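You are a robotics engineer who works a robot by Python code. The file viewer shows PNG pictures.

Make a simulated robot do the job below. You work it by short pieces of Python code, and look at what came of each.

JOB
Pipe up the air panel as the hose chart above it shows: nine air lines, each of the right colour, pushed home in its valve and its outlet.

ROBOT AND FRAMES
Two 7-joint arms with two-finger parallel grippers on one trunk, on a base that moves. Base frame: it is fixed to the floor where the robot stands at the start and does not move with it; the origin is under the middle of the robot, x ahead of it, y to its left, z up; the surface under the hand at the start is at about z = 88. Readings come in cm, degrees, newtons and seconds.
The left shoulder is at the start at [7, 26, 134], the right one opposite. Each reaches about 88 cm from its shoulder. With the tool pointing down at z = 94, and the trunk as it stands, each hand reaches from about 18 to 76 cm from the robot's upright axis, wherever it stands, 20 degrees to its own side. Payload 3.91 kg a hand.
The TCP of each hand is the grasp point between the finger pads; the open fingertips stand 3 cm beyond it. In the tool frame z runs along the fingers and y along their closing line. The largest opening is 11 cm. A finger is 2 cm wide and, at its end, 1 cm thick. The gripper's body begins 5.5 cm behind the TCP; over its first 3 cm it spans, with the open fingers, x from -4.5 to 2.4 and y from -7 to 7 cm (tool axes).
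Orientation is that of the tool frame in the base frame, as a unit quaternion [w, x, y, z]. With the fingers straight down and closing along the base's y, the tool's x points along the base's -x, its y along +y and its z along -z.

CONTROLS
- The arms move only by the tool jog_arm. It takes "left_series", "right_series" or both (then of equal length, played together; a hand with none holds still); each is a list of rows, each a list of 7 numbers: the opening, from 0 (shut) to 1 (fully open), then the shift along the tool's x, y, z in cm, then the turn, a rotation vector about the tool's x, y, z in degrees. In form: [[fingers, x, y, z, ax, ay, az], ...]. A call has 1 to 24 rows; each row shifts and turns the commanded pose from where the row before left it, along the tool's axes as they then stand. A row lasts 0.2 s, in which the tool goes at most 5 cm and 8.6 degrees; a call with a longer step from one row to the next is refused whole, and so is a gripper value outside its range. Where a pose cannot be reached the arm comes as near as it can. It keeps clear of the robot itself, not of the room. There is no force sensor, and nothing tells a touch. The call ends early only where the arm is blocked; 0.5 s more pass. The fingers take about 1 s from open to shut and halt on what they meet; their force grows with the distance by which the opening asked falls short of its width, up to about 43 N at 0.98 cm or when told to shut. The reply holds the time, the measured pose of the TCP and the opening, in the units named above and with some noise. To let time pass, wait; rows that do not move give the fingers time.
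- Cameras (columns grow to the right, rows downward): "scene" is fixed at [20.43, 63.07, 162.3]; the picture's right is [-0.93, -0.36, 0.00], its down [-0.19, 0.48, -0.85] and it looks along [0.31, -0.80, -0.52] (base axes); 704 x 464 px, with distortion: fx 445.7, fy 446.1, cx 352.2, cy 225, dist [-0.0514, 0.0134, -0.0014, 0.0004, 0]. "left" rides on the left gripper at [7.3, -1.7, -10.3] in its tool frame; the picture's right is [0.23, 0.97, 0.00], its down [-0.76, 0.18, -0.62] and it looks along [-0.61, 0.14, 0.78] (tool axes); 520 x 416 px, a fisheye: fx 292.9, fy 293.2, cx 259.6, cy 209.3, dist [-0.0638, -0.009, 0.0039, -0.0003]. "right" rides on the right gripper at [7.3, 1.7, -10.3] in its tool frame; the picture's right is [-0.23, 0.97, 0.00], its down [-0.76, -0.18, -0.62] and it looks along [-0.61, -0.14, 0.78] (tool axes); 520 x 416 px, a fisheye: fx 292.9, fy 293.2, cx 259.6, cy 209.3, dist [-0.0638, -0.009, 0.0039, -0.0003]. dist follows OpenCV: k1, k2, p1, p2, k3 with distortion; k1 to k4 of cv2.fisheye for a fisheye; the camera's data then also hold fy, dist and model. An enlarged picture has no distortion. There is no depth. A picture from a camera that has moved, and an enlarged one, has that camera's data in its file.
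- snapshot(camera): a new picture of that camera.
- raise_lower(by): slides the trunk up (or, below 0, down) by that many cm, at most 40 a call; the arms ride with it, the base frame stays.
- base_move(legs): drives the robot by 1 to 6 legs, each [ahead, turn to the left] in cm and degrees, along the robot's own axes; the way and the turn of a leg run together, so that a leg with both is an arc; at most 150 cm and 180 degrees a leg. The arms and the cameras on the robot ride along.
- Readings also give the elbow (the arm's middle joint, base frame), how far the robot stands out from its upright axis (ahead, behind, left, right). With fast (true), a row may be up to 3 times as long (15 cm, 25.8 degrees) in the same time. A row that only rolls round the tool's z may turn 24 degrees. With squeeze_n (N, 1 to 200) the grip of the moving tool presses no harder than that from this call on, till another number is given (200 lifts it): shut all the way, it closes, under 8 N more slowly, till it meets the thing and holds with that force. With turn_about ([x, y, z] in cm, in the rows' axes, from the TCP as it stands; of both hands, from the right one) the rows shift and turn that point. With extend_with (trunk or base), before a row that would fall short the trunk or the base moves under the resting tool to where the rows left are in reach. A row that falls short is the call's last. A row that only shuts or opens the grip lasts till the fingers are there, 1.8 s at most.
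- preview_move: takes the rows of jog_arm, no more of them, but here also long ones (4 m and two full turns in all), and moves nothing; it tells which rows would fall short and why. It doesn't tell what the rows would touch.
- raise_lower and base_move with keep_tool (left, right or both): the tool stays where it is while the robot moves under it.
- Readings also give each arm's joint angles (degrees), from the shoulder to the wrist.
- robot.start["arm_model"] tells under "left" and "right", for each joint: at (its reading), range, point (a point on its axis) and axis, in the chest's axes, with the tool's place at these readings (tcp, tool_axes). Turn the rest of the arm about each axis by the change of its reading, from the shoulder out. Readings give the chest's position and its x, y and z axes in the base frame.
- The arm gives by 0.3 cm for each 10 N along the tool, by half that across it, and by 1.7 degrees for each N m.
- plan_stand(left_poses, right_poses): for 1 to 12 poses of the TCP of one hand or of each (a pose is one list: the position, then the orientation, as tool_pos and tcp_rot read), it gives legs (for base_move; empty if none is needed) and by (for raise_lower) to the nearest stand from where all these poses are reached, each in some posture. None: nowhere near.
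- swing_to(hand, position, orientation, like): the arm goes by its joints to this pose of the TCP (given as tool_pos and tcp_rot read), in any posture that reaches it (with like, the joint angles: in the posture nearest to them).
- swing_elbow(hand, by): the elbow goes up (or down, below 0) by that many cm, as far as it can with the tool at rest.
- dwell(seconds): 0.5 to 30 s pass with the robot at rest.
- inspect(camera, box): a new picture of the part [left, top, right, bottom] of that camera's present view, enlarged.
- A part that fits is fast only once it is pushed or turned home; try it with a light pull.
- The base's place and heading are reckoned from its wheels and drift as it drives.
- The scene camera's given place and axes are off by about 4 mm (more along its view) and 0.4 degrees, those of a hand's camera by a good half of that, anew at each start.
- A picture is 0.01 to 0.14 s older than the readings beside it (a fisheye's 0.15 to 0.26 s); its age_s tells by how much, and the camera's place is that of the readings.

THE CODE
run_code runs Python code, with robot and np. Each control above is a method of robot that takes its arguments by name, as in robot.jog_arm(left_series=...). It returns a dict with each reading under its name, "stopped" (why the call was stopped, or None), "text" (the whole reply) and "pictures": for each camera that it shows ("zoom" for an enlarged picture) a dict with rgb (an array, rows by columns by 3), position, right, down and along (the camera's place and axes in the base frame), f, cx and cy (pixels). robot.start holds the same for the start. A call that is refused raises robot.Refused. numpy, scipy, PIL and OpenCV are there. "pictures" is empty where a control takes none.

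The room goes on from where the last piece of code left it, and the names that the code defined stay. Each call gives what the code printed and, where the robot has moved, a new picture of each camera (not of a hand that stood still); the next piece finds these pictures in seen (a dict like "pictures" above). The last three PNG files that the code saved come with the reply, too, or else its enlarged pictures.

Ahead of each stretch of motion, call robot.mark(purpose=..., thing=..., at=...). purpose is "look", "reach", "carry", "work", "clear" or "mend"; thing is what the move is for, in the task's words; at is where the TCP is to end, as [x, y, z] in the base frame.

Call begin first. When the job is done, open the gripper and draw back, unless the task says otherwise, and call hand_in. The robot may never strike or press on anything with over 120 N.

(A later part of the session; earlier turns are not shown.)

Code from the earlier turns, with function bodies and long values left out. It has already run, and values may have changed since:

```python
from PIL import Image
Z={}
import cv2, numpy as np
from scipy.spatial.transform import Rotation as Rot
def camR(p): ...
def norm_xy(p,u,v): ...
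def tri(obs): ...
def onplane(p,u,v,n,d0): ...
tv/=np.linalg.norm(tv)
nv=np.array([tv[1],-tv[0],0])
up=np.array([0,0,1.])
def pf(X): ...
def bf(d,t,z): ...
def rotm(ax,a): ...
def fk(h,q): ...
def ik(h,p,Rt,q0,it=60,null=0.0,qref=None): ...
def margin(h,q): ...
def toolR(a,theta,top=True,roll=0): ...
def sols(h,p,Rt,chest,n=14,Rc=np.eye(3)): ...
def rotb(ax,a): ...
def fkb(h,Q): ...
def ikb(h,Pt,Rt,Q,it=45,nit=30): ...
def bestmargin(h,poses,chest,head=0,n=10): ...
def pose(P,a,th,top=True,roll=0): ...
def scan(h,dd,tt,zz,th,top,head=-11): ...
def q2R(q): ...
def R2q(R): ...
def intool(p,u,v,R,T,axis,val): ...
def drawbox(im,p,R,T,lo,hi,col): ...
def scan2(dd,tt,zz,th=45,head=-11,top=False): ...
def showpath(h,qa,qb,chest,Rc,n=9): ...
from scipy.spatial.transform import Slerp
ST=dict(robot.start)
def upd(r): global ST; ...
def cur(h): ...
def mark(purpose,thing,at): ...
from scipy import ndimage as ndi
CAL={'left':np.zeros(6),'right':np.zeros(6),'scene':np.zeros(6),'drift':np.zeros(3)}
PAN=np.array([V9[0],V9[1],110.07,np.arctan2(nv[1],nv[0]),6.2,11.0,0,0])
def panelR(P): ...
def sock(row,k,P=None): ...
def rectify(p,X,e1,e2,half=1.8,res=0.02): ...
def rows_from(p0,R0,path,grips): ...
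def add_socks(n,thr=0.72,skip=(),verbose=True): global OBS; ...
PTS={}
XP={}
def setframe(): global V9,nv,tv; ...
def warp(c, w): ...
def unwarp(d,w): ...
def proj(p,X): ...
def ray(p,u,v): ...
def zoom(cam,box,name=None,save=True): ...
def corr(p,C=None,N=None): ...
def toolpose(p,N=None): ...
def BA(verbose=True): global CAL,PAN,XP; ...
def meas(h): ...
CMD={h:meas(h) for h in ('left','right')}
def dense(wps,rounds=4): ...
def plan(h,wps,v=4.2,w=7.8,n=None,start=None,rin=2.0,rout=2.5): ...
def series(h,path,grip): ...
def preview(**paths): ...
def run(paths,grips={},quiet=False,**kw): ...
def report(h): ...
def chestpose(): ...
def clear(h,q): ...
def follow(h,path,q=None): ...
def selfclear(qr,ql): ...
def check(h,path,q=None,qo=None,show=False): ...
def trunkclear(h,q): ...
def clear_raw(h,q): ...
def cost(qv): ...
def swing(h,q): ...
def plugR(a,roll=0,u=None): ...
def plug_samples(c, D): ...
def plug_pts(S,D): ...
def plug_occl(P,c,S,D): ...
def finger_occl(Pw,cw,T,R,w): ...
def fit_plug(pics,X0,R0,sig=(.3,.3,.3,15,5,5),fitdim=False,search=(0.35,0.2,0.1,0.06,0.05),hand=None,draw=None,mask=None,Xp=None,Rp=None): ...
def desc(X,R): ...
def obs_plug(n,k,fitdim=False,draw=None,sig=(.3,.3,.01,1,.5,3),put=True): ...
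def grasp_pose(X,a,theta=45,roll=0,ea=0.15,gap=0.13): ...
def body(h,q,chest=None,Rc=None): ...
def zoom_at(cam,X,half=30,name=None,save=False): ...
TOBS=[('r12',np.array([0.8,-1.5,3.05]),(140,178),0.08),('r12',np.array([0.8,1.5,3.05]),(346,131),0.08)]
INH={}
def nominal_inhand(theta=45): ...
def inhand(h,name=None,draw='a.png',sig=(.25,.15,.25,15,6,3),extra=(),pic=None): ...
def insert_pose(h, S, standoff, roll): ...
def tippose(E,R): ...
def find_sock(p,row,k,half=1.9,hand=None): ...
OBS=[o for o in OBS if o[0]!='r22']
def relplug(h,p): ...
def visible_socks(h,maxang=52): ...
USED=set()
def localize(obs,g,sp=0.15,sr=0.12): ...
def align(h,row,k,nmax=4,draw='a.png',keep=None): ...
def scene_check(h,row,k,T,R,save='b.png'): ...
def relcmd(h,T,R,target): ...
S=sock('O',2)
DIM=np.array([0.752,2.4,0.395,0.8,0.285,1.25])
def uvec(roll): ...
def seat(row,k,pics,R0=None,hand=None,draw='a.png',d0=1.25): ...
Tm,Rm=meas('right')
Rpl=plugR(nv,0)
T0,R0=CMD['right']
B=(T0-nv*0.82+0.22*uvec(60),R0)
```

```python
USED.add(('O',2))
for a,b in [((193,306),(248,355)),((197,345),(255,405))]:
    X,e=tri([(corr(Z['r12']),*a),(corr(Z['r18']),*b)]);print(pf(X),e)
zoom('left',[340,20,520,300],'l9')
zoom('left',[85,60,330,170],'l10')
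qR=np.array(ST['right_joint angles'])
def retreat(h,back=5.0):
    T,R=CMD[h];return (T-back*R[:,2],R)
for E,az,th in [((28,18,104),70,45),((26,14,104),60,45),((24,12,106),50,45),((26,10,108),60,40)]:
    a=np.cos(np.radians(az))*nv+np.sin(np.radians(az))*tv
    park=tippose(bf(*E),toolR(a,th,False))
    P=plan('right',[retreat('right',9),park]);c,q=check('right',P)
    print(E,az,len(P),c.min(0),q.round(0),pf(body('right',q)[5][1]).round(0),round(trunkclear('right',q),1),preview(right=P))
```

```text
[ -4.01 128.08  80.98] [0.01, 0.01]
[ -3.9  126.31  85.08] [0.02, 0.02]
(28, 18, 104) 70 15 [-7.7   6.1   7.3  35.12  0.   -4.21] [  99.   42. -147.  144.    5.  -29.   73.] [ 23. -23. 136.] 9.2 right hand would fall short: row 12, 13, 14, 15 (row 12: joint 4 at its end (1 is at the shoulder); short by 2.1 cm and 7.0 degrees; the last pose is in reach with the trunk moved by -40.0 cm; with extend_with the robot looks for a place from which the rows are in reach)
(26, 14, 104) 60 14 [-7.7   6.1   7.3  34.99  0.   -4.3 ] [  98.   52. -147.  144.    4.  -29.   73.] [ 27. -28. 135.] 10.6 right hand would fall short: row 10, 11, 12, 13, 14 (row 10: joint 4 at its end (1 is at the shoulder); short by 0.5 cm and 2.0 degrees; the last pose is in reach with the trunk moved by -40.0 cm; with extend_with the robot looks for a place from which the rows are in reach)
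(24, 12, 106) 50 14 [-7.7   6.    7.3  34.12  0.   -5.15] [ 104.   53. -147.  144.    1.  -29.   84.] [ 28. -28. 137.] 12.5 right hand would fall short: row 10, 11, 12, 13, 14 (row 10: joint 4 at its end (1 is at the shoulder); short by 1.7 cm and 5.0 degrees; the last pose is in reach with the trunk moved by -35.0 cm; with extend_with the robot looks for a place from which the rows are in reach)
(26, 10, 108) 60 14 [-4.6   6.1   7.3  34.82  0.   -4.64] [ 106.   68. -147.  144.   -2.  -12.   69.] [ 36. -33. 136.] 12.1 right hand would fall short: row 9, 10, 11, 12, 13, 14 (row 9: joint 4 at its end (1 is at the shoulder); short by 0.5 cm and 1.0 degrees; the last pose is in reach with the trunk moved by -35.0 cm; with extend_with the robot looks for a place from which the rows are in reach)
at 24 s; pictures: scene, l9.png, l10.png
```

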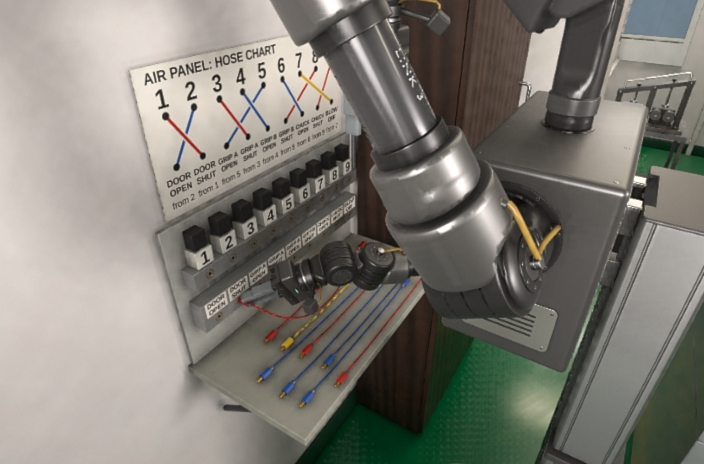

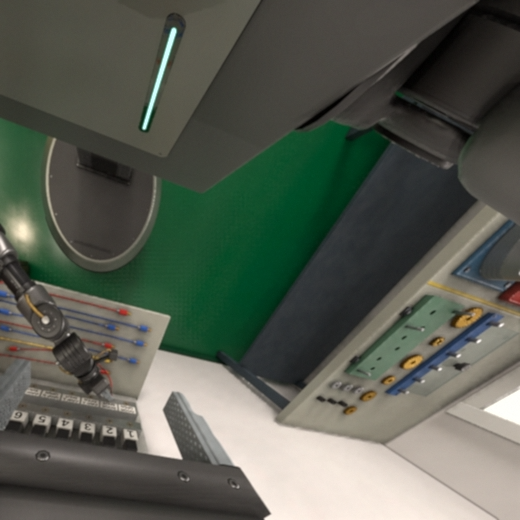

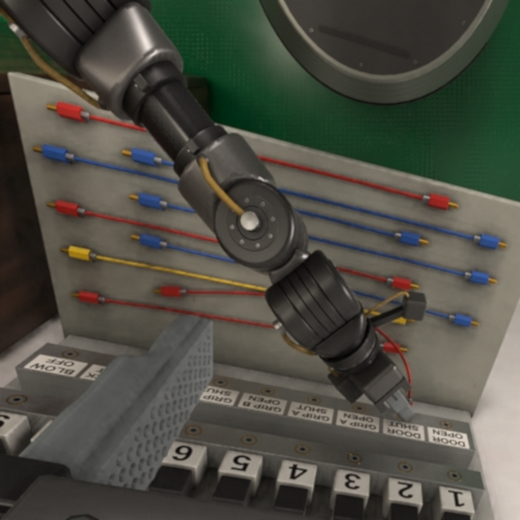

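```python
pz=zoom_at('left',XP['R8'],22,'l11');ps=zoom_at('scene',XP['R8'],16,'s14')
def find_plug(pics,X0,a0,draw='a.png',span=1.0,yaws=(-15,0,15),z=None):
    z=ZP if z is None else z;best=None
    for yw in yaws:
        for da in np.arange(-span,span+.01,0.5):
            for db in (-.4,0,.4):
                a=rotm(up,np.radians(yw))@a0;X=X0+da*a+db*np.cross(up,a);X[2]=z
                X,R,i=fit_plug(pics,X,plugR(a),sig=(.6,.6,.05,3,1.5,15),search=(0.35,0.15,0.06))
                if best is None or i['inl']>best[2]['inl']:best=(X,R,i)
    X,R,i=fit_plug(pics,best[0],best[1],sig=(.6,.6,.1,10,3,15),search=(0.1,0.05),draw=draw)
    print(desc(X,R),i['n'],i['inl']);return X,R
ZP=np.mean([XP[k][2] for k in XP]);print(ZP)
def blob(p,col,near=None):
    f=p['rgb'].astype(float)+1;r,g,b=f[...,0],f[...,1],f[...,2]
    m={'red':(r>1.8*g)&(r>1.8*b)&(r>70),'blue':(b>1.5*r)&(b>1.25*g)&(b>50),'yellow':(r>1.9*b)&(g>1.6*b)&(g>0.7*r)&(r>110)}[col]
    dt=ndi.distance_transform_edt(m);dt=cv2.GaussianBlur(dt,(0,0),max(1,dt.max()*0.6))
    if near is not None:
        yy,xx=np.mgrid[:m.shape[0],:m.shape[1]];dt=dt*np.exp(-0.5*((xx-near[0])**2+(yy-near[1])**2)/near[2]**2)
    v,u=np.unravel_index(dt.argmax(),dt.shape);return u,v
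u,v=blob(ps,'red',(352,230,200));X0=onplane(corr(ps),u,v,up,ZP);print(pf(X0))
XB,RB=find_plug([ps],X0,-tv,span=0.5)
```

```text
88.57370569582834
[ 3.15  2.29 88.57]
[ 3.88  2.97 88.57] yaw(from +t toward the panel) 175.7 pitch 0.3 roll 3.9 24 12
at 24 s; pictures: a.png
```

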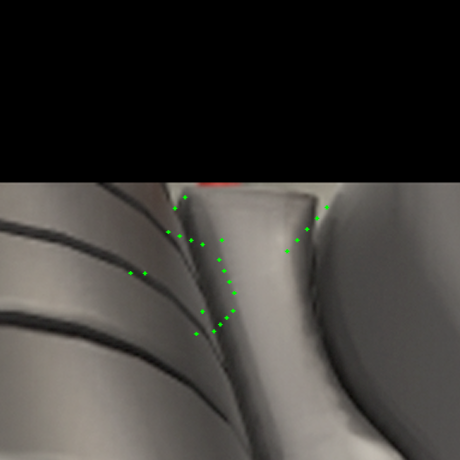

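```python
chest,Rc=chestpose()
def iksol(h,pose,q0):
    chest,Rc=chestpose();q,e=ik(h,Rc.T@(pose[0]-chest),Rc.T@pose[1],q0);return q,e
aB=RB[:,0]*[1,1,0];aB/=np.linalg.norm(aB)
GL=grasp_pose(XB,aB,ea=0.0,gap=0.17)
preL=(GL[0]-9*GL[1][:,2]+1.0*up-5*nv,GL[1])
qpL,e=iksol('left',preL,[58,13,-75,89,-51,-10,60]);print(qpL,e)
qgL,e=iksol('left',GL,qpL);print(qgL,e)
INH['left']=nominal_inhand()
works=[qpL,qgL]
for roll in (-20,-45,-70):
    IV=insert_pose('left',sock('V',1),3,roll);CM=CMD['left']
    P=plan('left',[(GL[0]+6*up-2*nv,GL[1]),tippose(bf(13,30,104),Slerp([0,1],Rot.from_matrix([GL[1],IV[1]]))(0.5).as_matrix()),IV],start=GL)
    F=follow('left',P+[insert_pose('left',sock('V',1),-1.3,roll)],qgL);print(roll,len(P),F[-2][0].round(0),min(margin('left',q) for q,e in F),max(e for q,e in F),pf(body('left',F[-2][0])[5][1]).round(0))
    if roll==-45: works+=[q for q,e in F[::3]]
res=[]
for d,t,z in [(d,t,z) for d in (18,24,30,36) for t in (16,24,32) for z in (95,110,125,135)]:
    for az,th in ((45,30),(70,45),(45,0),(20,20)):
        a=np.cos(np.radians(az))*nv+np.sin(np.radians(az))*tv
        park=tippose(bf(d,t,z),toolR(a,th,False))
        P=plan('right',[retreat('right',9),park],v=9,w=17);F=follow('right',P)
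        if max(e for q,e in F)>0.1:continue
        q=F[-1][0];cl=[clear_raw('right',q) for q,e in F[1:]]
        sc=min(selfclear(q,w) for w in works)
        res.append((round(min(sc,min(c['cabinet'] for c in cl),min(c['shelf'] for c in cl),trunkclear('right',q),margin('right',q)/2),1),round(sc,1),(d,t,z,az,th),len(P),q.round(0).tolist(),pf(body('right',q)[5][1]).round(0).tolist()))
for x in sorted(res,reverse=True)[:14]:print(x)
```

```text
[ 59.77   3.78 -76.74  82.59 -49.83 -16.44  61.87] 2.0449538556683824e-05
[ 59.77 -13.5  -82.24  41.91 -40.95   0.1   44.75] 0.00011850538855522978
-20 16 [ 86.  52. -91. 138. -64. -48. 172.] 0.0 0.06955912410274076 [ 25.  81. 132.]
-45 16 [ 39.  63. -46. 133. -37. -33. 143.] 9.796621647709316 0.00010769607797009159 [ 37.  86. 120.]
-70 17 [ 15.  62. -33. 126. -14. -13. 137.] 11.354483846734915 6.78350128446975e-05 [ 43.  86. 116.]
(5.6, 7.9, (18, 16, 95, 45, 30), 7, [7.0, 47.0, -53.0, 131.0, -5.0, -38.0, 38.0], [47.0, -25.0, 107.0])
(np.float64(5.5), 20.9, (30, 16, 95, 45, 0), 7, [-16.0, 47.0, -64.0, 121.0, 28.0, 15.0, 12.0], [58.0, -24.0, 107.0])
(np.float64(5.0), 5.1, (18, 24, 95, 45, 30), 7, [11.0, 34.0, -61.0, 129.0, 2.0, -48.0, 29.0], [44.0, -18.0, 102.0])
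(4.9, 15.9, (24, 16, 95, 45, 0), 7, [-8.0, 46.0, -62.0, 118.0, 25.0, 11.0, 18.0], [55.0, -24.0, 106.0])
(np.float64(4.9), 13.6, (24, 24, 95, 45, 0), 7, [-4.0, 35.0, -69.0, 117.0, 27.0, 3.0, 11.0], [53.0, -18.0, 102.0])
(np.float64(4.7), 19.0, (30, 24, 95, 45, 0), 7, [-11.0, 36.0, -71.0, 120.0, 30.0, 7.0, 4.0], [57.0, -19.0, 102.0])
(np.float64(4.5), 26.2, (36, 16, 95, 45, 0), 7, [-23.0, 48.0, -67.0, 122.0, 31.0, 20.0, 5.0], [62.0, -25.0, 108.0])
(np.float64(4.5), 12.7, (24, 32, 95, 45, 0), 7, [0.0, 24.0, -75.0, 112.0, 31.0, -2.0, 6.0], [51.0, -11.0, 98.0])
(np.float64(4.2), 24.7, (36, 24, 95, 45, 0), 7, [-18.0, 37.0, -74.0, 121.0, 32.0, 12.0, -2.0], [61.0, -19.0, 103.0])
(np.float64(4.0), 17.1, (30, 32, 95, 45, 0), 7, [-7.0, 25.0, -78.0, 115.0, 34.0, 2.0, -1.0], [55.0, -12.0, 99.0])
(np.float64(3.3), 21.7, (36, 32, 95, 45, 0), 7, [-14.0, 26.0, -81.0, 116.0, 36.0, 7.0, -7.0], [60.0, -12.0, 100.0])
(np.float64(3.3), 13.1, (24, 16, 95, 45, 30), 7, [-5.0, 48.0, -53.0, 137.0, 5.0, -38.0, 25.0], [52.0, -25.0, 107.0])
(np.float64(2.7), 7.0, (18, 24, 110, 45, 0), 7, [6.0, 35.0, -59.0, 139.0, 18.0, -26.0, 16.0], [47.0, -18.0, 102.0])
(np.float64(2.0), 10.7, (18, 16, 110, 45, 0), 7, [1.0, 50.0, -51.0, 140.0, 15.0, -16.0, 27.0], [49.0, -26.0, 108.0])
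at 24 s; pictures: none, as the robot has not moved
```

```python
u,v=blob(pz,'red',(260,260,150));X0=onplane(corr(pz),u,v,up,ZP);print(pf(X0))
XB,RB=find_plug([pz],X0,-tv,span=0.5)
print([pf(onplane(Z['r4'],u,v,up,0)).round(0) for u,v in [(235,63),(420,50),(165,0)]])
print([pf(onplane(Z['l9'],u,v,up,0)).round(0) for u,v in [(105,270),(50,195),(158,200)]])
```

```text
[ 6.55  9.01 88.57]
[ 6.5   9.17 88.48] yaw(from +t toward the panel) 171.0 pitch 4.9 roll -7.2 84 44
[array([100., -72.,   0.]), array([101.,  -4.,   0.]), array([112., -88.,   0.])]
[array([32., 36.,  0.]), array([56.,  0.,  0.]), array([67., 57.,  0.])]
at 24 s; pictures: a.png
```

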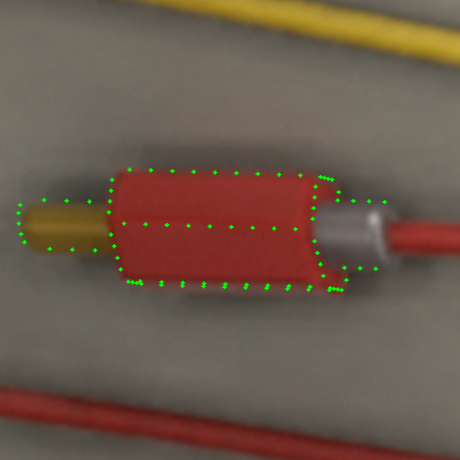

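```python
def azR(az,th,s=1):
    a=np.cos(np.radians(az))*nv+s*np.sin(np.radians(az))*tv;return toolR(a,th,False)
PARK={'right':tippose(bf(24,20,98),azR(50,15))}
P=plan('right',[retreat('right',9),PARK['right']],v=4.5,w=8);c,qpk=check('right',P);print(c.min(0),qpk,preview(right=P))
aB=RB[:,0]*[1,1,0];aB/=np.linalg.norm(aB);XB[2]=ZP
GL=grasp_pose(XB,aB,ea=0.0,gap=0.17)
preL=(GL[0]-8*GL[1][:,2]+1.0*up-3*nv,GL[1])
qpL,e=iksol('left',preL,qpL);qa=np.array(ST['left_joint angles']);print(qpL,e)
for s_ in np.linspace(0,1,11):
    q=qa+(qpL-qa)*s_;B=body('left',q);x,R,_,_=fk('left',q)
    print(q.round(0),'el',pf(B[5][1]).round(0),'tcp',pf(Rc@x+chest).round(0),{k:round(v,1) for k,v in clear_raw('left',q).items()},round(selfclear(qpk,q),1),round(trunkclear('left',q),1))
```

```text
[ 9.3   6.1   7.3  36.2  10.58 -0.  ] [ -3.68  45.48 -58.11 133.42  10.76 -20.45  18.87] every row is in reach
[ 56.41  12.36 -75.71  94.27 -49.19 -22.04  65.95] 1.2450177407337977e-05
[ 152.   16.  -90.  115.  -74.   61. -161.] el [ 33.  61. 167.] tcp [ 28.  35. 144.] {'cabinet': 40.6, 'wall': 25.8, 'panel': 38.4, 'shelf': 53.5} 44.0 -0.6
[ 142.   16.  -88.  113.  -72.   52. -139.] el [ 28.  61. 164.] tcp [ 24.  32. 141.] {'cabinet': 38.6, 'wall': 21.8, 'panel': 33.5, 'shelf': 52.1} 42.0 4.5
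[ 133.   16.  -87.  111.  -69.   44. -116.] el [ 24.  60. 159.] tcp [ 21.  30. 137.] {'cabinet': 34.5, 'wall': 18.0, 'panel': 28.5, 'shelf': 50.5} 40.8 9.3
[123.  15. -86. 109. -67.  36. -93.] el [ 20.  60. 155.] tcp [ 18.  27. 133.] {'cabinet': 31.8, 'wall': 14.6, 'panel': 23.0, 'shelf': 48.8} 37.4 13.6
[114.  15. -84. 107. -64.  28. -70.] el [ 17.  60. 149.] tcp [ 16.  24. 130.] {'cabinet': 30.6, 'wall': 11.8, 'panel': 17.5, 'shelf': 45.1} 33.6 17.4
[104.  14. -83. 105. -62.  19. -48.] el [ 15.  59. 144.] tcp [ 13.  22. 125.] {'cabinet': 31.1, 'wall': 7.8, 'panel': 12.3, 'shelf': 39.8} 30.2 20.5
[ 95.  14. -81. 103. -59.  11. -25.] el [ 14.  59. 137.] tcp [ 12.  20. 121.] {'cabinet': 30.4, 'wall': 4.0, 'panel': 8.4, 'shelf': 34.1} 26.9 23.2
[ 85.  14. -80. 101. -57.   3.  -2.] el [ 14.  59. 131.] tcp [ 10.  18. 116.] {'cabinet': 29.0, 'wall': 2.9, 'panel': 1.3, 'shelf': 28.5} 23.2 23.5
[ 75.  13. -79.  98. -54.  -6.  20.] el [ 14.  59. 125.] tcp [ 10.  17. 110.] {'cabinet': 28.7, 'wall': 4.8, 'panel': 1.7, 'shelf': 22.9} 19.7 22.6
[ 66.  13. -77.  96. -52. -14.  43.] el [ 16.  59. 119.] tcp [ 10.  17. 104.] {'cabinet': 29.1, 'wall': 7.7, 'panel': 4.9, 'shelf': 16.3} 16.0 20.8
[ 56.  12. -76.  94. -49. -22.  66.] el [ 19.  58. 114.] tcp [11. 17. 98.] {'cabinet': 29.0, 'wall': 9.3, 'panel': 6.2, 'shelf': 10.0} 12.7 18.3
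at 24 s; pictures: scene
```

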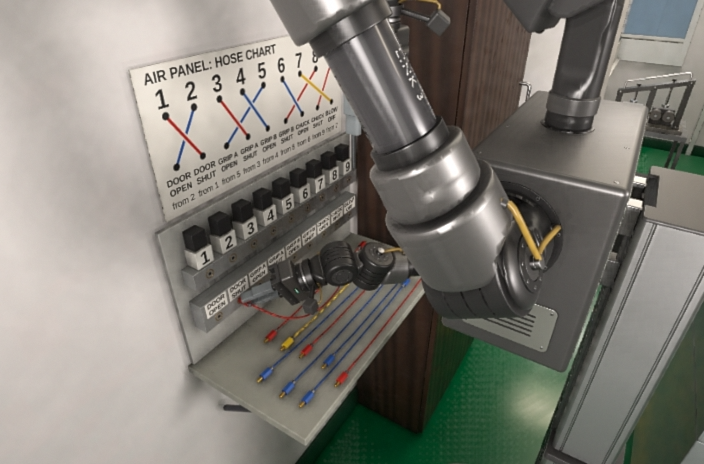

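```python
preL=(GL[0]-8*GL[1][:,2]+1.0*up-6.5*nv,GL[1])
qpL,e=iksol('left',preL,qpL)
m=[clear_raw('left',qa+(qpL-qa)*s_) for s_ in np.linspace(0,1,31)];print(min(k['panel'] for k in m),min(k['wall'] for k in m),selfclear(qpk,qpL))
OP=2.8/11
mark('clear','red air line in DOOR SHUT',PARK['right'][0])
P=[CMD['right']]+P
r=run({'right':P,'left':[CMD['left']]},{'right':OP,'left':OP})
_=seat('O',2,[zoom_at('scene',S-nv*1.5,12,'s15')],draw='b.png')
zoom('scene',[190,230,400,400],'s16')
```

```text
2.2852846373951867 4.946442131835344 10.184699257787404
right t 27.6 tip [24.02 19.95 97.95] err d,t,z [ 0.02 -0.05 -0.06] rot [ 0.02 -0.24  0.08] w 2.83 q [-4.1, 45.1, -57.5, 133.4, 10.3, -20.3, 18.8] elbow [ 52. -24. 105.] chest z 134.02
left t 27.6 tip [ 27.69  35.17 140.65] err d,t,z [-0.04 -0.02 -0.01] rot [ 0.01  0.15 -0.03] w 2.75 q [151.8, 16.3, -89.7, 115.1, -74.1, 60.7, -161.6] elbow [ 33.  61. 167.] chest z 134.02
O 2 gap of hex to face -0.02 off [ 0.01 -0.01] 78 69 0.02
at 28 s; pictures: scene, right, left, b.png, s16.png
```

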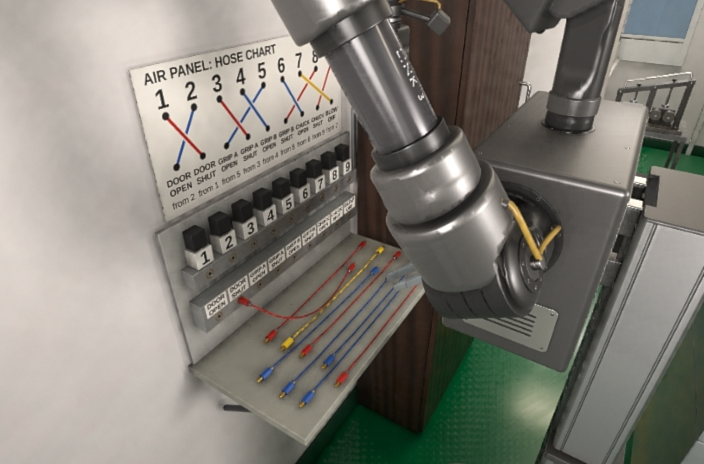

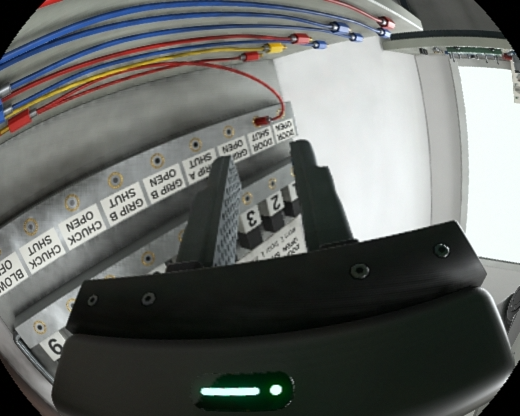

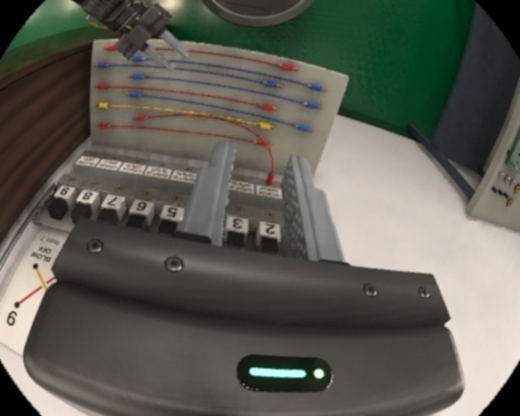

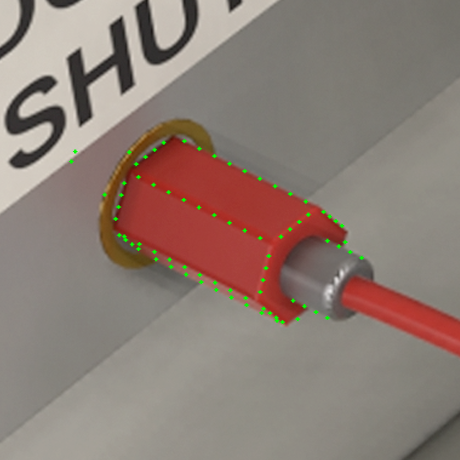

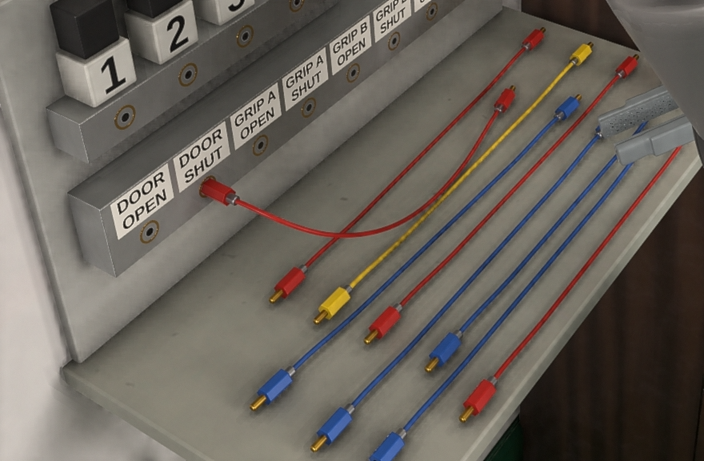

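```python
OBS=[o for o in OBS if not (o[0] in('r23','r24') or o[0] in('k1O2','k2O2'))]
zoom('right',[20,140,130,250],'r26',False);add_socks('r26',0.8)
zoom('right',[130,110,240,200],'r27',False);add_socks('r27',0.8,skip=USED)
zoom('right',[20,270,110,345],'r28',False);add_socks('r28',0.8)
zoom('left',[195,125,335,235],'l12')
ps=zoom_at('scene',XB,14,'s17');XB,RB=find_plug([ps],XB,aB,span=0,yaws=(0,))
```

```text
r26 O6 0.91 (+0.01,-0.41) | O7 0.92 (+0.06,-0.43) | O8 0.91 (+0.09,-0.45)
r27 O3 0.91 (-0.21,-0.36) | O4 0.91 (-0.13,-0.37) | O5 0.91 (-0.06,-0.39)
r28 V9 0.90 (+0.11,-0.63)
[ 6.42  9.16 88.51] yaw(from +t toward the panel) 169.7 pitch 0.5 roll -2.4 81 74
at 28 s; pictures: l12.png, a.png
```

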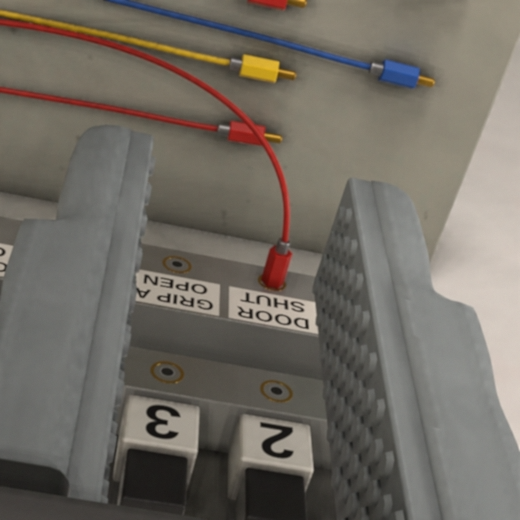

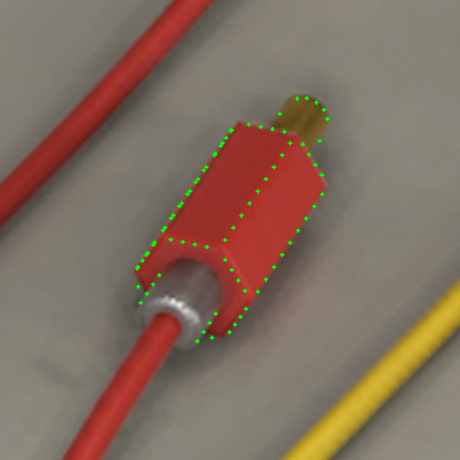

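```python
add_socks('l12',0.8,skip=USED)
TOBS+=[('l12',np.array([0.8,-1.5,3.05]),(152,135),0.08),('l12',np.array([0.8,1.5,3.05]),(350,180),0.08)]
BA();ZP=np.mean([XP[k][2] for k in XP]);print(ZP)
XB,RB=find_plug([ps],XB,aB,span=0,yaws=(0,),draw=None)
aB=RB[:,0]*[1,1,0];aB/=np.linalg.norm(aB)
GL=grasp_pose(XB,aB,ea=0.0,gap=0.17)
mark('reach','red air line for valve 1, free plug',GL[0])
r=swing('left',qpL)
```

```text
l12 V2 0.89 (+0.04,+0.09) | V3 0.87 (+0.03,+0.08) | O3 0.81 (+0.02,+0.13)
PAN [ 60.63 -39.46 109.99] -11.57 [6.205, 10.989] [-0.04 -0.1 ] sd [0.07 0.06 0.07]
left [ 0.06  0.05 -0.13  0.09 -0.14 -0.01 -0.16  0.05  0.04  0.  ]
right [-0.19 -0.01 -0.09 -0.2  -0.26  0.34  0.37  0.29  0.27  0.01]
scene [-0.13  0.4   0.14  0.26  0.3   0.36 -0.1   0.03  0.06 -0.13]
drift [-0.25  0.04  0.02]
{'k1O1': 0.013, 'k1V1': 0.021, 'k2O1': 0.009, 'k2V1': 0.01, 'l12': 0.017, 'l2': 0.004, 'l3': 0.008, 'l4': 0.009, 'l5': 0.022, 'l7': 0.006, 'l8': 0.007, 'r1': 0.016, 'r10': 0.009, 'r11': 0.033, 'r12': 0.027, 'r13': 0.012, 'r14': 0.009, 'r15': 0.014, 'r16': 0.008, 'r17': 0.02, 'r2': 0.025, 'r26': 0.007, 'r27': 0.007, 'r28': 0.016, 'r3': 0.01, 'r6': 0.014, 'r8': 0.015, 'r9': 0.004, 's1': 0.005, 's2': 0.008, 's3': 0.019, 's4': 0.014, 's8': 0.015}
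nu [[-0.02  0.09 -0.05 -0.08 -0.01  0.02]
 [-0.01 -0.01 -0.01 -0.04 -0.01 -0.  ]
 [ 0.    0.02  0.02 -0.01 -0.02  0.01]
 [ 0.02  0.07  0.05  0.02 -0.03  0.05]
 [ 0.13 -0.16 -0.12 -0.03  0.09 -0.05]
 [-0.21  0.06  0.05  0.02 -0.02 -0.02]
 [-0.04 -0.06  0.05 -0.05 -0.05 -0.03]
 [-0.08 -0.06  0.05  0.03  0.04  0.  ]
 [-0.06 -0.    0.24  0.02  0.01  0.01]
 [ 0.27  0.04 -0.19  0.06  0.07 -0.02]
 [ 0.16 -0.06 -0.05  0.03  0.02 -0.02]
 [-0.08  0.05 -0.01  0.03  0.05  0.03]]
88.61220085095009
[ 6.47  9.28 88.59] yaw(from +t toward the panel) 172.5 pitch 6.1 roll -2.3 75 63
left t 32.5 tip [13.93 14.79 95.47] err d,t,z [-0.04  0.03  0.03] rot [ 0.05 -0.04 -0.11] w 2.75 q [53.9, 13.3, -75.7, 101.1, -50.1, -27.2, 69.0] elbow [ 20.  59. 113.] chest z 134.01
at 33 s; pictures: scene, left
```

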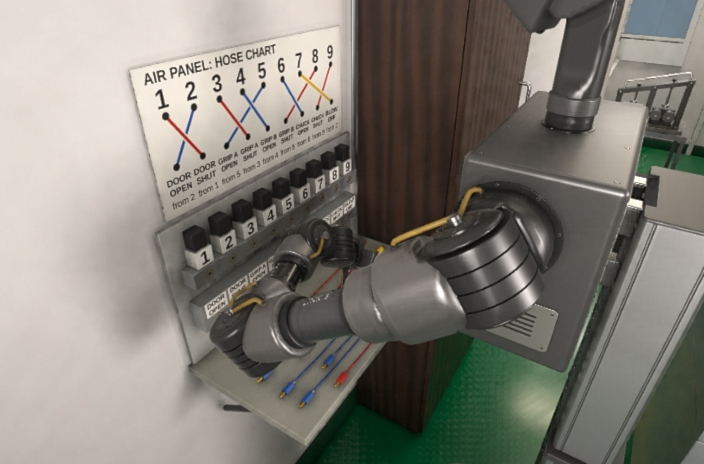

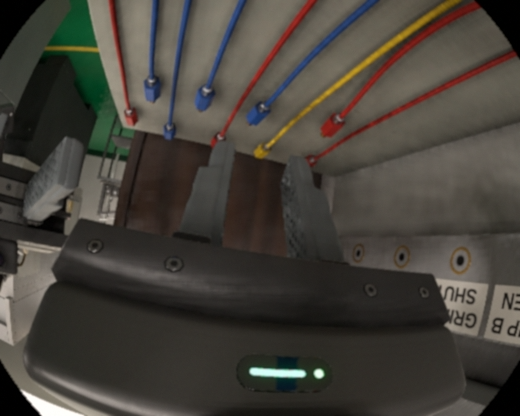

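```python
zoom('left',[340,215,490,300],'l13',False);add_socks('l13',0.75)
for n,k in (('l14','R6'),('l15','R4'),('l16','R2'),('l17','R1')):
    zoom_at('left',XP[k],26,n);o=obs_plug(n,k,sig=(.3,.3,.3,2,1,3));print(n,k,desc(o[0],o[1]),o[2]['n'],o[2]['inl'],pf(XP[k]))
BA();ZP=np.mean([XP[k][2] for k in XP])
pl=zoom_at('left',XB,28,'l18')
XB,RB,i=fit_plug([pl,ps],np.r_[XB[:2],ZP],plugR(rotm(up,np.radians(2))@aB),sig=(.4,.4,.1,5,1.5,4),draw='a.png');print(desc(XB,RB),i['n'],i['inl'],ZP)
```

```text
l13 O6 0.94 (+0.37,-0.07) | O7 0.95 (+0.33,-0.07) | O8 0.93 (+0.30,-0.08)
l14 R6 [12.49  6.6  88.64] yaw(from +t toward the panel) -174.7 pitch 5.9 roll 0.2 54 46 [12.6   6.91 88.6 ]
l15 R4 [17.37  6.78 88.66] yaw(from +t toward the panel) -179.8 pitch -0.3 roll -1.8 78 72 [17.46  7.29 88.61]
l16 R2 [21.94  6.94 88.89] yaw(from +t toward the panel) -179.5 pitch -1.1 roll 3.4 76 64 [22.07  6.96 88.61]
l17 R1 [24.76 -1.14 88.69] yaw(from +t toward the panel) -180.0 pitch -0.3 roll 1.9 61 60 [24.81 -0.65 88.61]
PAN [ 60.6  -39.51 110.06] -11.57 [6.208, 10.997] [-0.05 -0.11] sd [0.06 0.06 0.06]
left [ 0.07  0.07 -0.36  0.1  -0.16 -0.02  0.02  0.05  0.05 -0.05]
right [-0.19  0.03 -0.14 -0.19 -0.27  0.33  0.33  0.29  0.26  0.02]
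scene [-0.07  0.34  0.11  0.27  0.3   0.35 -0.11  0.03  0.06 -0.12]
drift [-0.25  0.02  0.02]
{'k1O1': 0.014, 'k1V1': 0.021, 'k2O1': 0.009, 'k2V1': 0.011, 'l12': 0.016, 'l13': 0.003, 'l14': 0.038, 'l15': 0.017, 'l16': 0.011, 'l17': 0.017, 'l2': 0.004, 'l3': 0.008, 'l4': 0.009, 'l5': 0.022, 'l7': 0.006, 'l8': 0.007, 'r1': 0.018, 'r10': 0.01, 'r11': 0.034, 'r12': 0.018, 'r13': 0.011, 'r14': 0.008, 'r15': 0.014, 'r16': 0.008, 'r17': 0.02, 'r2': 0.025, 'r26': 0.007, 'r27': 0.006, 'r28': 0.015, 'r3': 0.01, 'r6': 0.014, 'r8': 0.014, 'r9': 0.004, 's1': 0.005, 's2': 0.008, 's3': 0.019, 's4': 0.015, 's8': 0.013}
nu [[-0.01  0.08 -0.02 -0.08 -0.01  0.02]
 [-0.   -0.03  0.03 -0.04 -0.02 -0.  ]
 [ 0.01  0.01  0.02 -0.02 -0.03  0.01]
 [-0.    0.17 -0.05  0.01 -0.01  0.  ]
 [ 0.04  0.08  0.03  0.02 -0.03  0.06]
 [ 0.16 -0.18 -0.14 -0.03  0.09 -0.04]
 [-0.18  0.05  0.03  0.01 -0.02 -0.02]
 [-0.06 -0.08  0.05 -0.05 -0.04 -0.03]
 [-0.1  -0.05  0.05  0.03  0.04  0.01]
 [-0.08 -0.01  0.25  0.03  0.01  0.01]
 [ 0.29  0.03 -0.15  0.06  0.06 -0.02]
 [ 0.14 -0.1  -0.04  0.02  0.02 -0.03]
 [-0.1   0.01 -0.01  0.02  0.06  0.02]]
[ 6.42  9.23 88.59] yaw(from +t toward the panel) 172.4 pitch 5.9 roll -0.9 146 110 88.66353735632282
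at 33 s; pictures: a.png
```

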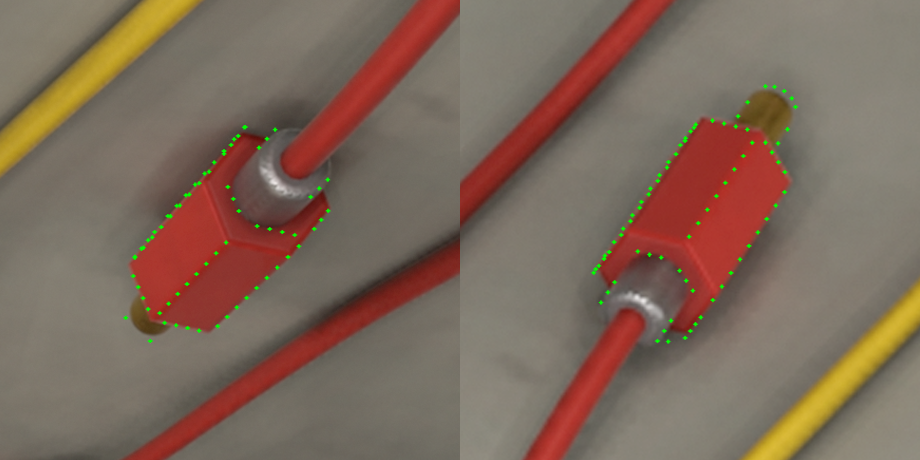

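```python
def fit_multi(pics,X0,R0,sig,spread,n=14,draw='a.png',hand=None,search=(0.25,0.12,0.06,0.04),seed=1):
    g=np.random.default_rng(seed);best=None
    for j in range(n):
        x=g.normal(size=6)*np.array(spread)*(j>0)
        X,R,i=fit_plug(pics,X0+R0@x[:3],R0@Rot.from_rotvec(np.radians(x[3:])).as_matrix(),sig=sig,hand=hand,search=search if j%2==0 else search[1:],Xp=X0,Rp=R0)
        dx=np.r_[(X-X0)@R0,np.degrees(Rot.from_matrix(R0.T@R).as_rotvec())]/np.array(sig)
        sc=i['inl']-0.5*(i['n']-i['inl'])-i['med']*300-min(20,0.3*(dx**2).sum())
        if best is None or sc>best[0]:best=(sc,X,R)
    return fit_plug(pics,best[1],best[2],sig=sig,hand=hand,search=(0.05,0.04),draw=draw,Xp=X0,Rp=R0)
X,R,i=fit_multi([Z['l14']],XP['R6'],plugR(-tv),(.4,.3,.3,1,.2,3),(.3,.1,.05,0,0,2),draw='b.png');print(desc(X,R),i['n'],i['inl'])
PTS['R6']=[o for o in PTS['R6'] if o[0]!='l14']+[('l14',tuple(proj(corr(Z['l14']),X)[0]))]
BA(False);ZP=np.mean([XP[k][2] for k in XP]);print(PAN[:3],CAL['left'],ZP)
XB,RB,i=fit_multi([pl,ps],np.r_[XB[:2],ZP],plugR(aB),(.4,.4,.1,3,.2,4),(.3,.1,.05,0,0,3));print(desc(XB,RB),i['n'],i['inl'],ZP)
T,R=toolpose(pl);print('visual tool - cmd',(T-CMD['left'][0])@np.c_[-nv,tv,up])
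```

```text
[12.57  6.85 88.63] yaw(from +t toward the panel) -177.8 pitch 0.5 roll -0.4 66 58
[ 60.59 -39.52 110.06] [ 0.07  0.07 -0.36  0.11 -0.16 -0.01  0.01  0.06  0.04 -0.04] 88.66970556637807
[ 6.45  9.2  88.65] yaw(from +t toward the panel) 169.5 pitch 0.5 roll -0.9 159 136 88.66970556637807
visual tool - cmd [-0.02  0.14  0.01]
at 33 s; pictures: b.png, a.png
```

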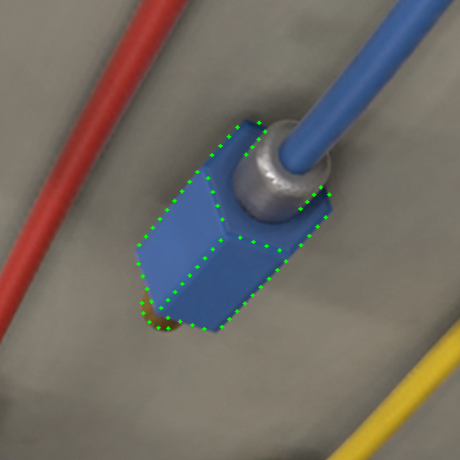

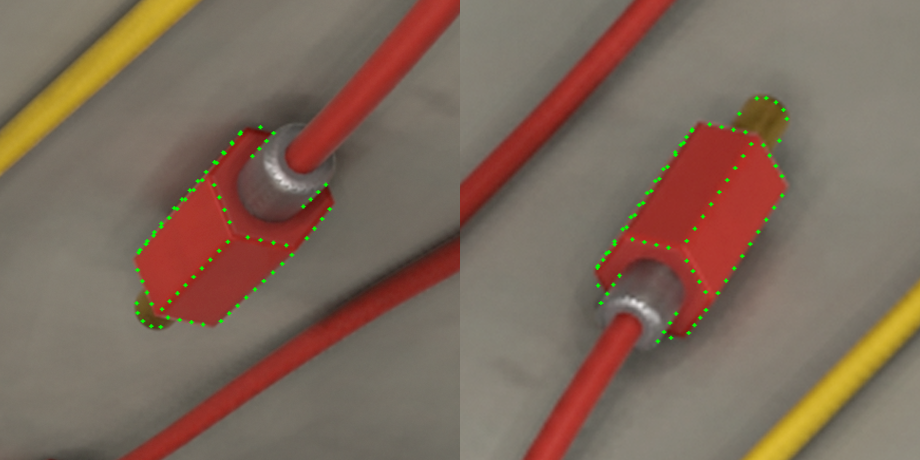

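```python
def flat(a): a=np.array(a)*[1,1,0];return a/np.linalg.norm(a)
def grasp_pose(X,a,theta=45,roll=0,ea=0.0,dz=0.16):
    a=flat(a);Rt=toolR(a,theta,False,roll);E=X+ea*a
    E=E+up*(dz+(np.cos(np.radians(theta))-0.707)+1.9*abs(np.sin(np.radians(roll))))
    if roll: E=E+Rt[:,1]*((X-E)@Rt[:,1])
    return E-3*Rt[:,2],Rt
def approach(h,G,v=3.0):
    return plan(h,[(G[0]-4*G[1][:,2]+1.6*up,G[1]),(G[0]-1.0*G[1][:,2]+0.6*up,G[1]),G],v=v,rout=3.5)
def grab(h,G,op=2.6,show=False,P=None):
    P=P or approach(h,G);c,q=check(h,P,show=show);print('min clear cab,panel,shelf,self,margin',c.min(0))
    if c[:,0].min()<2 or c[:,1].min()<0.3 or c[:,5].min()<-0.1: print('NOT RUN');return
    return run({h:P+[G]},{h:[op/11]*len(P)+[0]})
def inhand(h,name=None,draw='a.png',fresh=False,sig=(.2,.06,.2,15,5,1.5)):
    x0,r0=INH[h]
    p=zoom(h,[222,120,306,204] if h=='right' else [214,120,298,204],name,False)
    T,R=toolpose(p);hand=(T,R,ST[h+'_width']+0.14)
    if fresh:
        x0,r0=nominal_inhand();x0=np.array([0.1,0,2.85])
        X,Rp,i=fit_multi([p],T+R@x0,R@r0,sig,(.1,.03,.12,4,2,.5),hand=hand,draw=draw)
    else: X,Rp,i=fit_multi([p],T+R@x0,R@r0,(.1,.06,.1,5,2,1),(.03,.02,.03,1,.5,.3),n=4,hand=hand,draw=draw,search=(0.12,0.08,0.05,0.04))
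    INH[h]=(R.T@(X-T),R.T@Rp);x,r=INH[h];xn,rn=nominal_inhand()
    print('in hand: centre from fingertip (along,side,up)',(x-[0,0,3])@rn,'rot(roll,pitch,yaw)',np.degrees(Rot.from_matrix(rn.T@r).as_rotvec()),i['n'],i['inl'])
    return p,X,Rp
GL=relcmd('left',T,R,grasp_pose(XB,RB[:,0]))
r=grab('left',GL,2.5)
p,X,Rp=inhand('left',fresh=True);print(desc(X,Rp))
```

```text
min clear cab,panel,shelf,self,margin [23.3   2.4   3.3  10.43 24.06 -0.  ]
left t 35.0 tip [ 6.39  9.01 89.02] err d,t,z [-0.08 -0.07  0.24] rot [-0.1   0.08  0.14] w 1.35 q [54.2, 1.1, -79.1, 69.8, -40.1, -15.8, 53.2] elbow [ 20.  51. 112.] chest z 134.02
in hand: centre from fingertip (along,side,up) [-0.22 -0.03 -0.2 ] rot(roll,pitch,yaw) [-0.53 -0.19 -0.14] 44 42
[ 6.44  9.24 88.86] yaw(from +t toward the panel) 169.7 pitch 0.1 roll -0.3
at 35 s; pictures: scene, left, a.png
```

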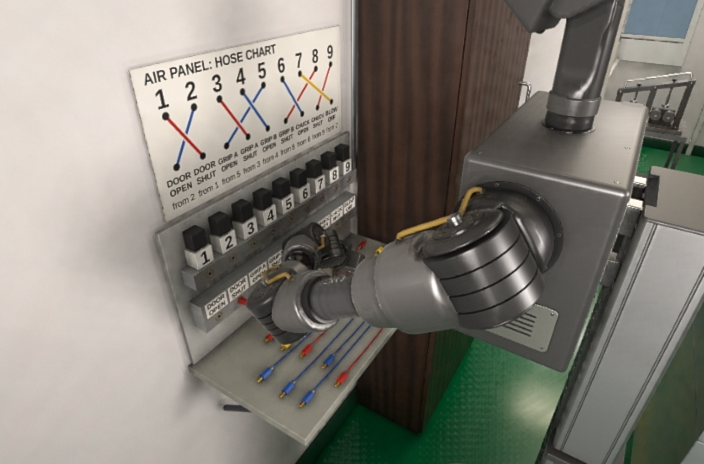

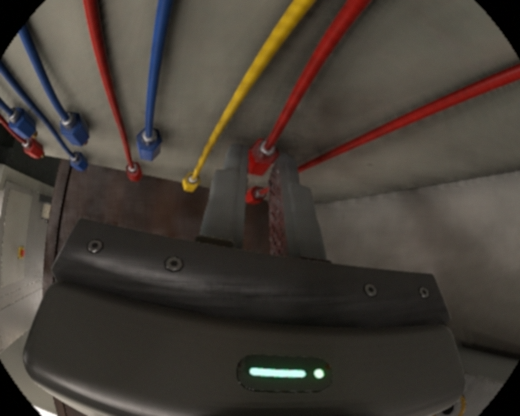

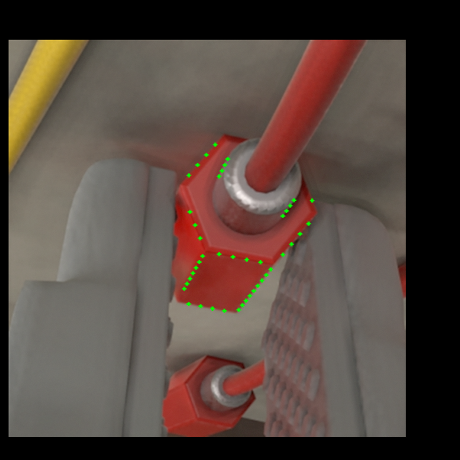

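```python
def carry_path(h,I0,mids,lift=4.0,v=4.0,w=7.8):
    T0,R0=CMD[h];SL=Slerp([0,1],Rot.from_matrix([R0,I0[1]]));E0=T0+3*R0[:,2]
    wps=[tippose(E0+lift*up-1.2*flat(R0[:,2])-0.6*nv,R0)]+[tippose(bf(*m[:3]),SL(m[3]).as_matrix()) for m in mids]+[I0]
    return plan(h,wps,v=v,w=w)
S=sock('V',1);ROLL=-55;I0=insert_pose('left',S,3.0,ROLL)
P=carry_path('left',I0,[(9,20,105,0.35),(9,40,112,0.8)])
c,q=check('left',P+[insert_pose('left',S,-1.8,ROLL)],show=True);print(preview(left=P+[insert_pose('left',S,-1.8,ROLL)]))
```

```text
1 [ 55.   2. -78.  73. -42. -17.  55.] el [ 20.  52. 113.] (23.7, 'box') (2.8, 'hand') (4.8, 'cam') 13.3 25 0.0
2 [ 55.   6. -75.  82. -45. -21.  62.] el [ 20.  54. 113.] (25.5, 'box') (3.5, 'hand') (7.7, 'cam') 13.0 29 0.0
3 [ 54.  11. -71.  92. -46. -24.  70.] el [ 20.  57. 113.] (28.2, 'hand') (4.5, 'hand') (10.2, 'cam') 13.6 34 0.0
4 [ 52.  15. -68. 100. -47. -27.  79.] el [ 21.  60. 112.] (30.4, 'hand') (5.4, 'hand') (12.6, 'cam') 14.8 37 0.0
5 [ 51.  19. -64. 107. -48. -29.  88.] el [ 22.  63. 112.] (32.9, 'hand') (6.4, 'hand') (14.6, 'cam') 16.6 36 0.0
6 [ 50.  24. -61. 114. -48. -31.  96.] el [ 23.  66. 112.] (35.6, 'hand') (7.3, 'hand') (16.5, 'cam') 18.4 30 0.0
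7 [ 48.  29. -58. 120. -48. -32. 104.] el [ 24.  69. 112.] (38.6, 'hand') (8.2, 'hand') (18.1, 'cam') 20.8 24 0.0
8 [ 47.  34. -56. 125. -47. -33. 111.] el [ 26.  72. 113.] (41.8, 'hand') (9.1, 'hand') (19.6, 'cam') 23.4 19 0.0
9 [ 45.  39. -53. 129. -45. -33. 118.] el [ 28.  75. 113.] (45.1, 'hand') (9.9, 'hand') (20.9, 'cam') 25.6 15 0.0
10 [ 42.  44. -50. 133. -43. -33. 124.] el [ 30.  78. 114.] (48.5, 'hand') (10.4, 'box') (22.2, 'cam') 27.9 11 0.0
11 [ 40.  50. -47. 135. -40. -32. 130.] el [ 33.  81. 115.] (51.9, 'hand') (10.6, 'box') (22.9, 'hand') 30.3 9 0.0
12 [ 36.  56. -44. 135. -36. -30. 134.] el [ 35.  83. 117.] (55.5, 'hand') (10.4, 'box') (22.9, 'hand') 32.8 9 0.0
13 [ 32.  60. -42. 133. -31. -27. 136.] el [ 38.  85. 118.] (59.0, 'hand') (9.7, 'box') (22.3, 'hand') 35.3 11 0.0
14 [ 30.  63. -40. 131. -27. -26. 138.] el [ 39.  86. 119.] (60.7, 'cam') (9.6, 'box') (21.7, 'hand') 37.0 13 0.0
15 [ 29.  64. -40. 130. -26. -25. 139.] el [ 40.  86. 119.] (61.4, 'cam') (9.7, 'box') (21.4, 'hand') 37.7 14 0.0
16 [ 35.  59. -41. 121. -31. -21. 138.] el [ 37.  85. 118.] (61.4, 'cam') (5.2, 'hand') (21.4, 'hand') 39.3 23 0.0
every row is in reach
at 35 s; pictures: scene
```

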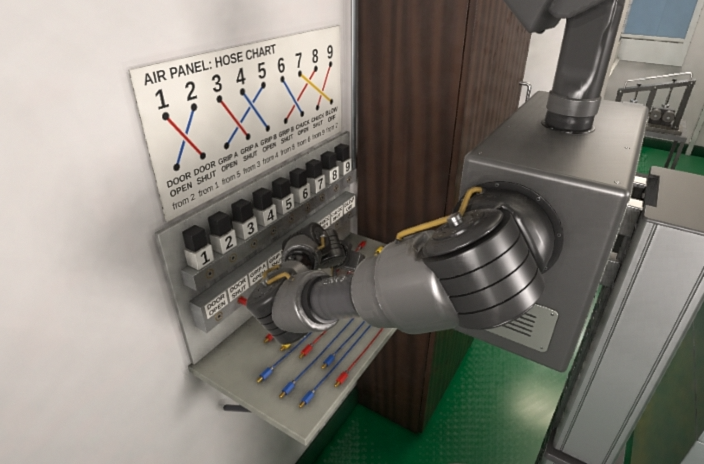

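```python
mark('carry','red air line to valve 1',I0[0])
r=run({'left':P})
T,R,e=align('left','V',1,keep='k3');scene_check('left','V',1,T,R)
```

```text
left t 38.5 tip [  5.31  49.99 110.16] err d,t,z [0.09 0.14 0.1 ] rot [-0.04  0.02 -0.08] w 1.35 q [29.4, 64.5, -40.7, 130.5, -25.8, -24.5, 139.4] elbow [ 40.  87. 119.] chest z 133.83
in hand: centre from fingertip (along,side,up) [-0.23 -0.03 -0.19] rot(roll,pitch,yaw) [-0.05 -0.12 -0.3 ] 43 43
['V2 0.92(-0.18,-0.14)', 'O1 0.92(-0.10,-0.11)', 'V3 0.92(-0.20,-0.16)', 'O3 0.91(-0.12,-0.16)'] nu [-0.07 -0.14 -0.13  0.19 -0.16 -0.05] worst 0.9
tip-socket (d,t,z) [ 3.19  0.02 -0.  ] axis err (t,z) deg [-0.12  0.16]
scene: plug off [-0.01  0.04 -0.02] 7 6 socket off [-0.01  0.    0.01] 0.91
at 39 s; pictures: scene, left, a.png, b.png
```

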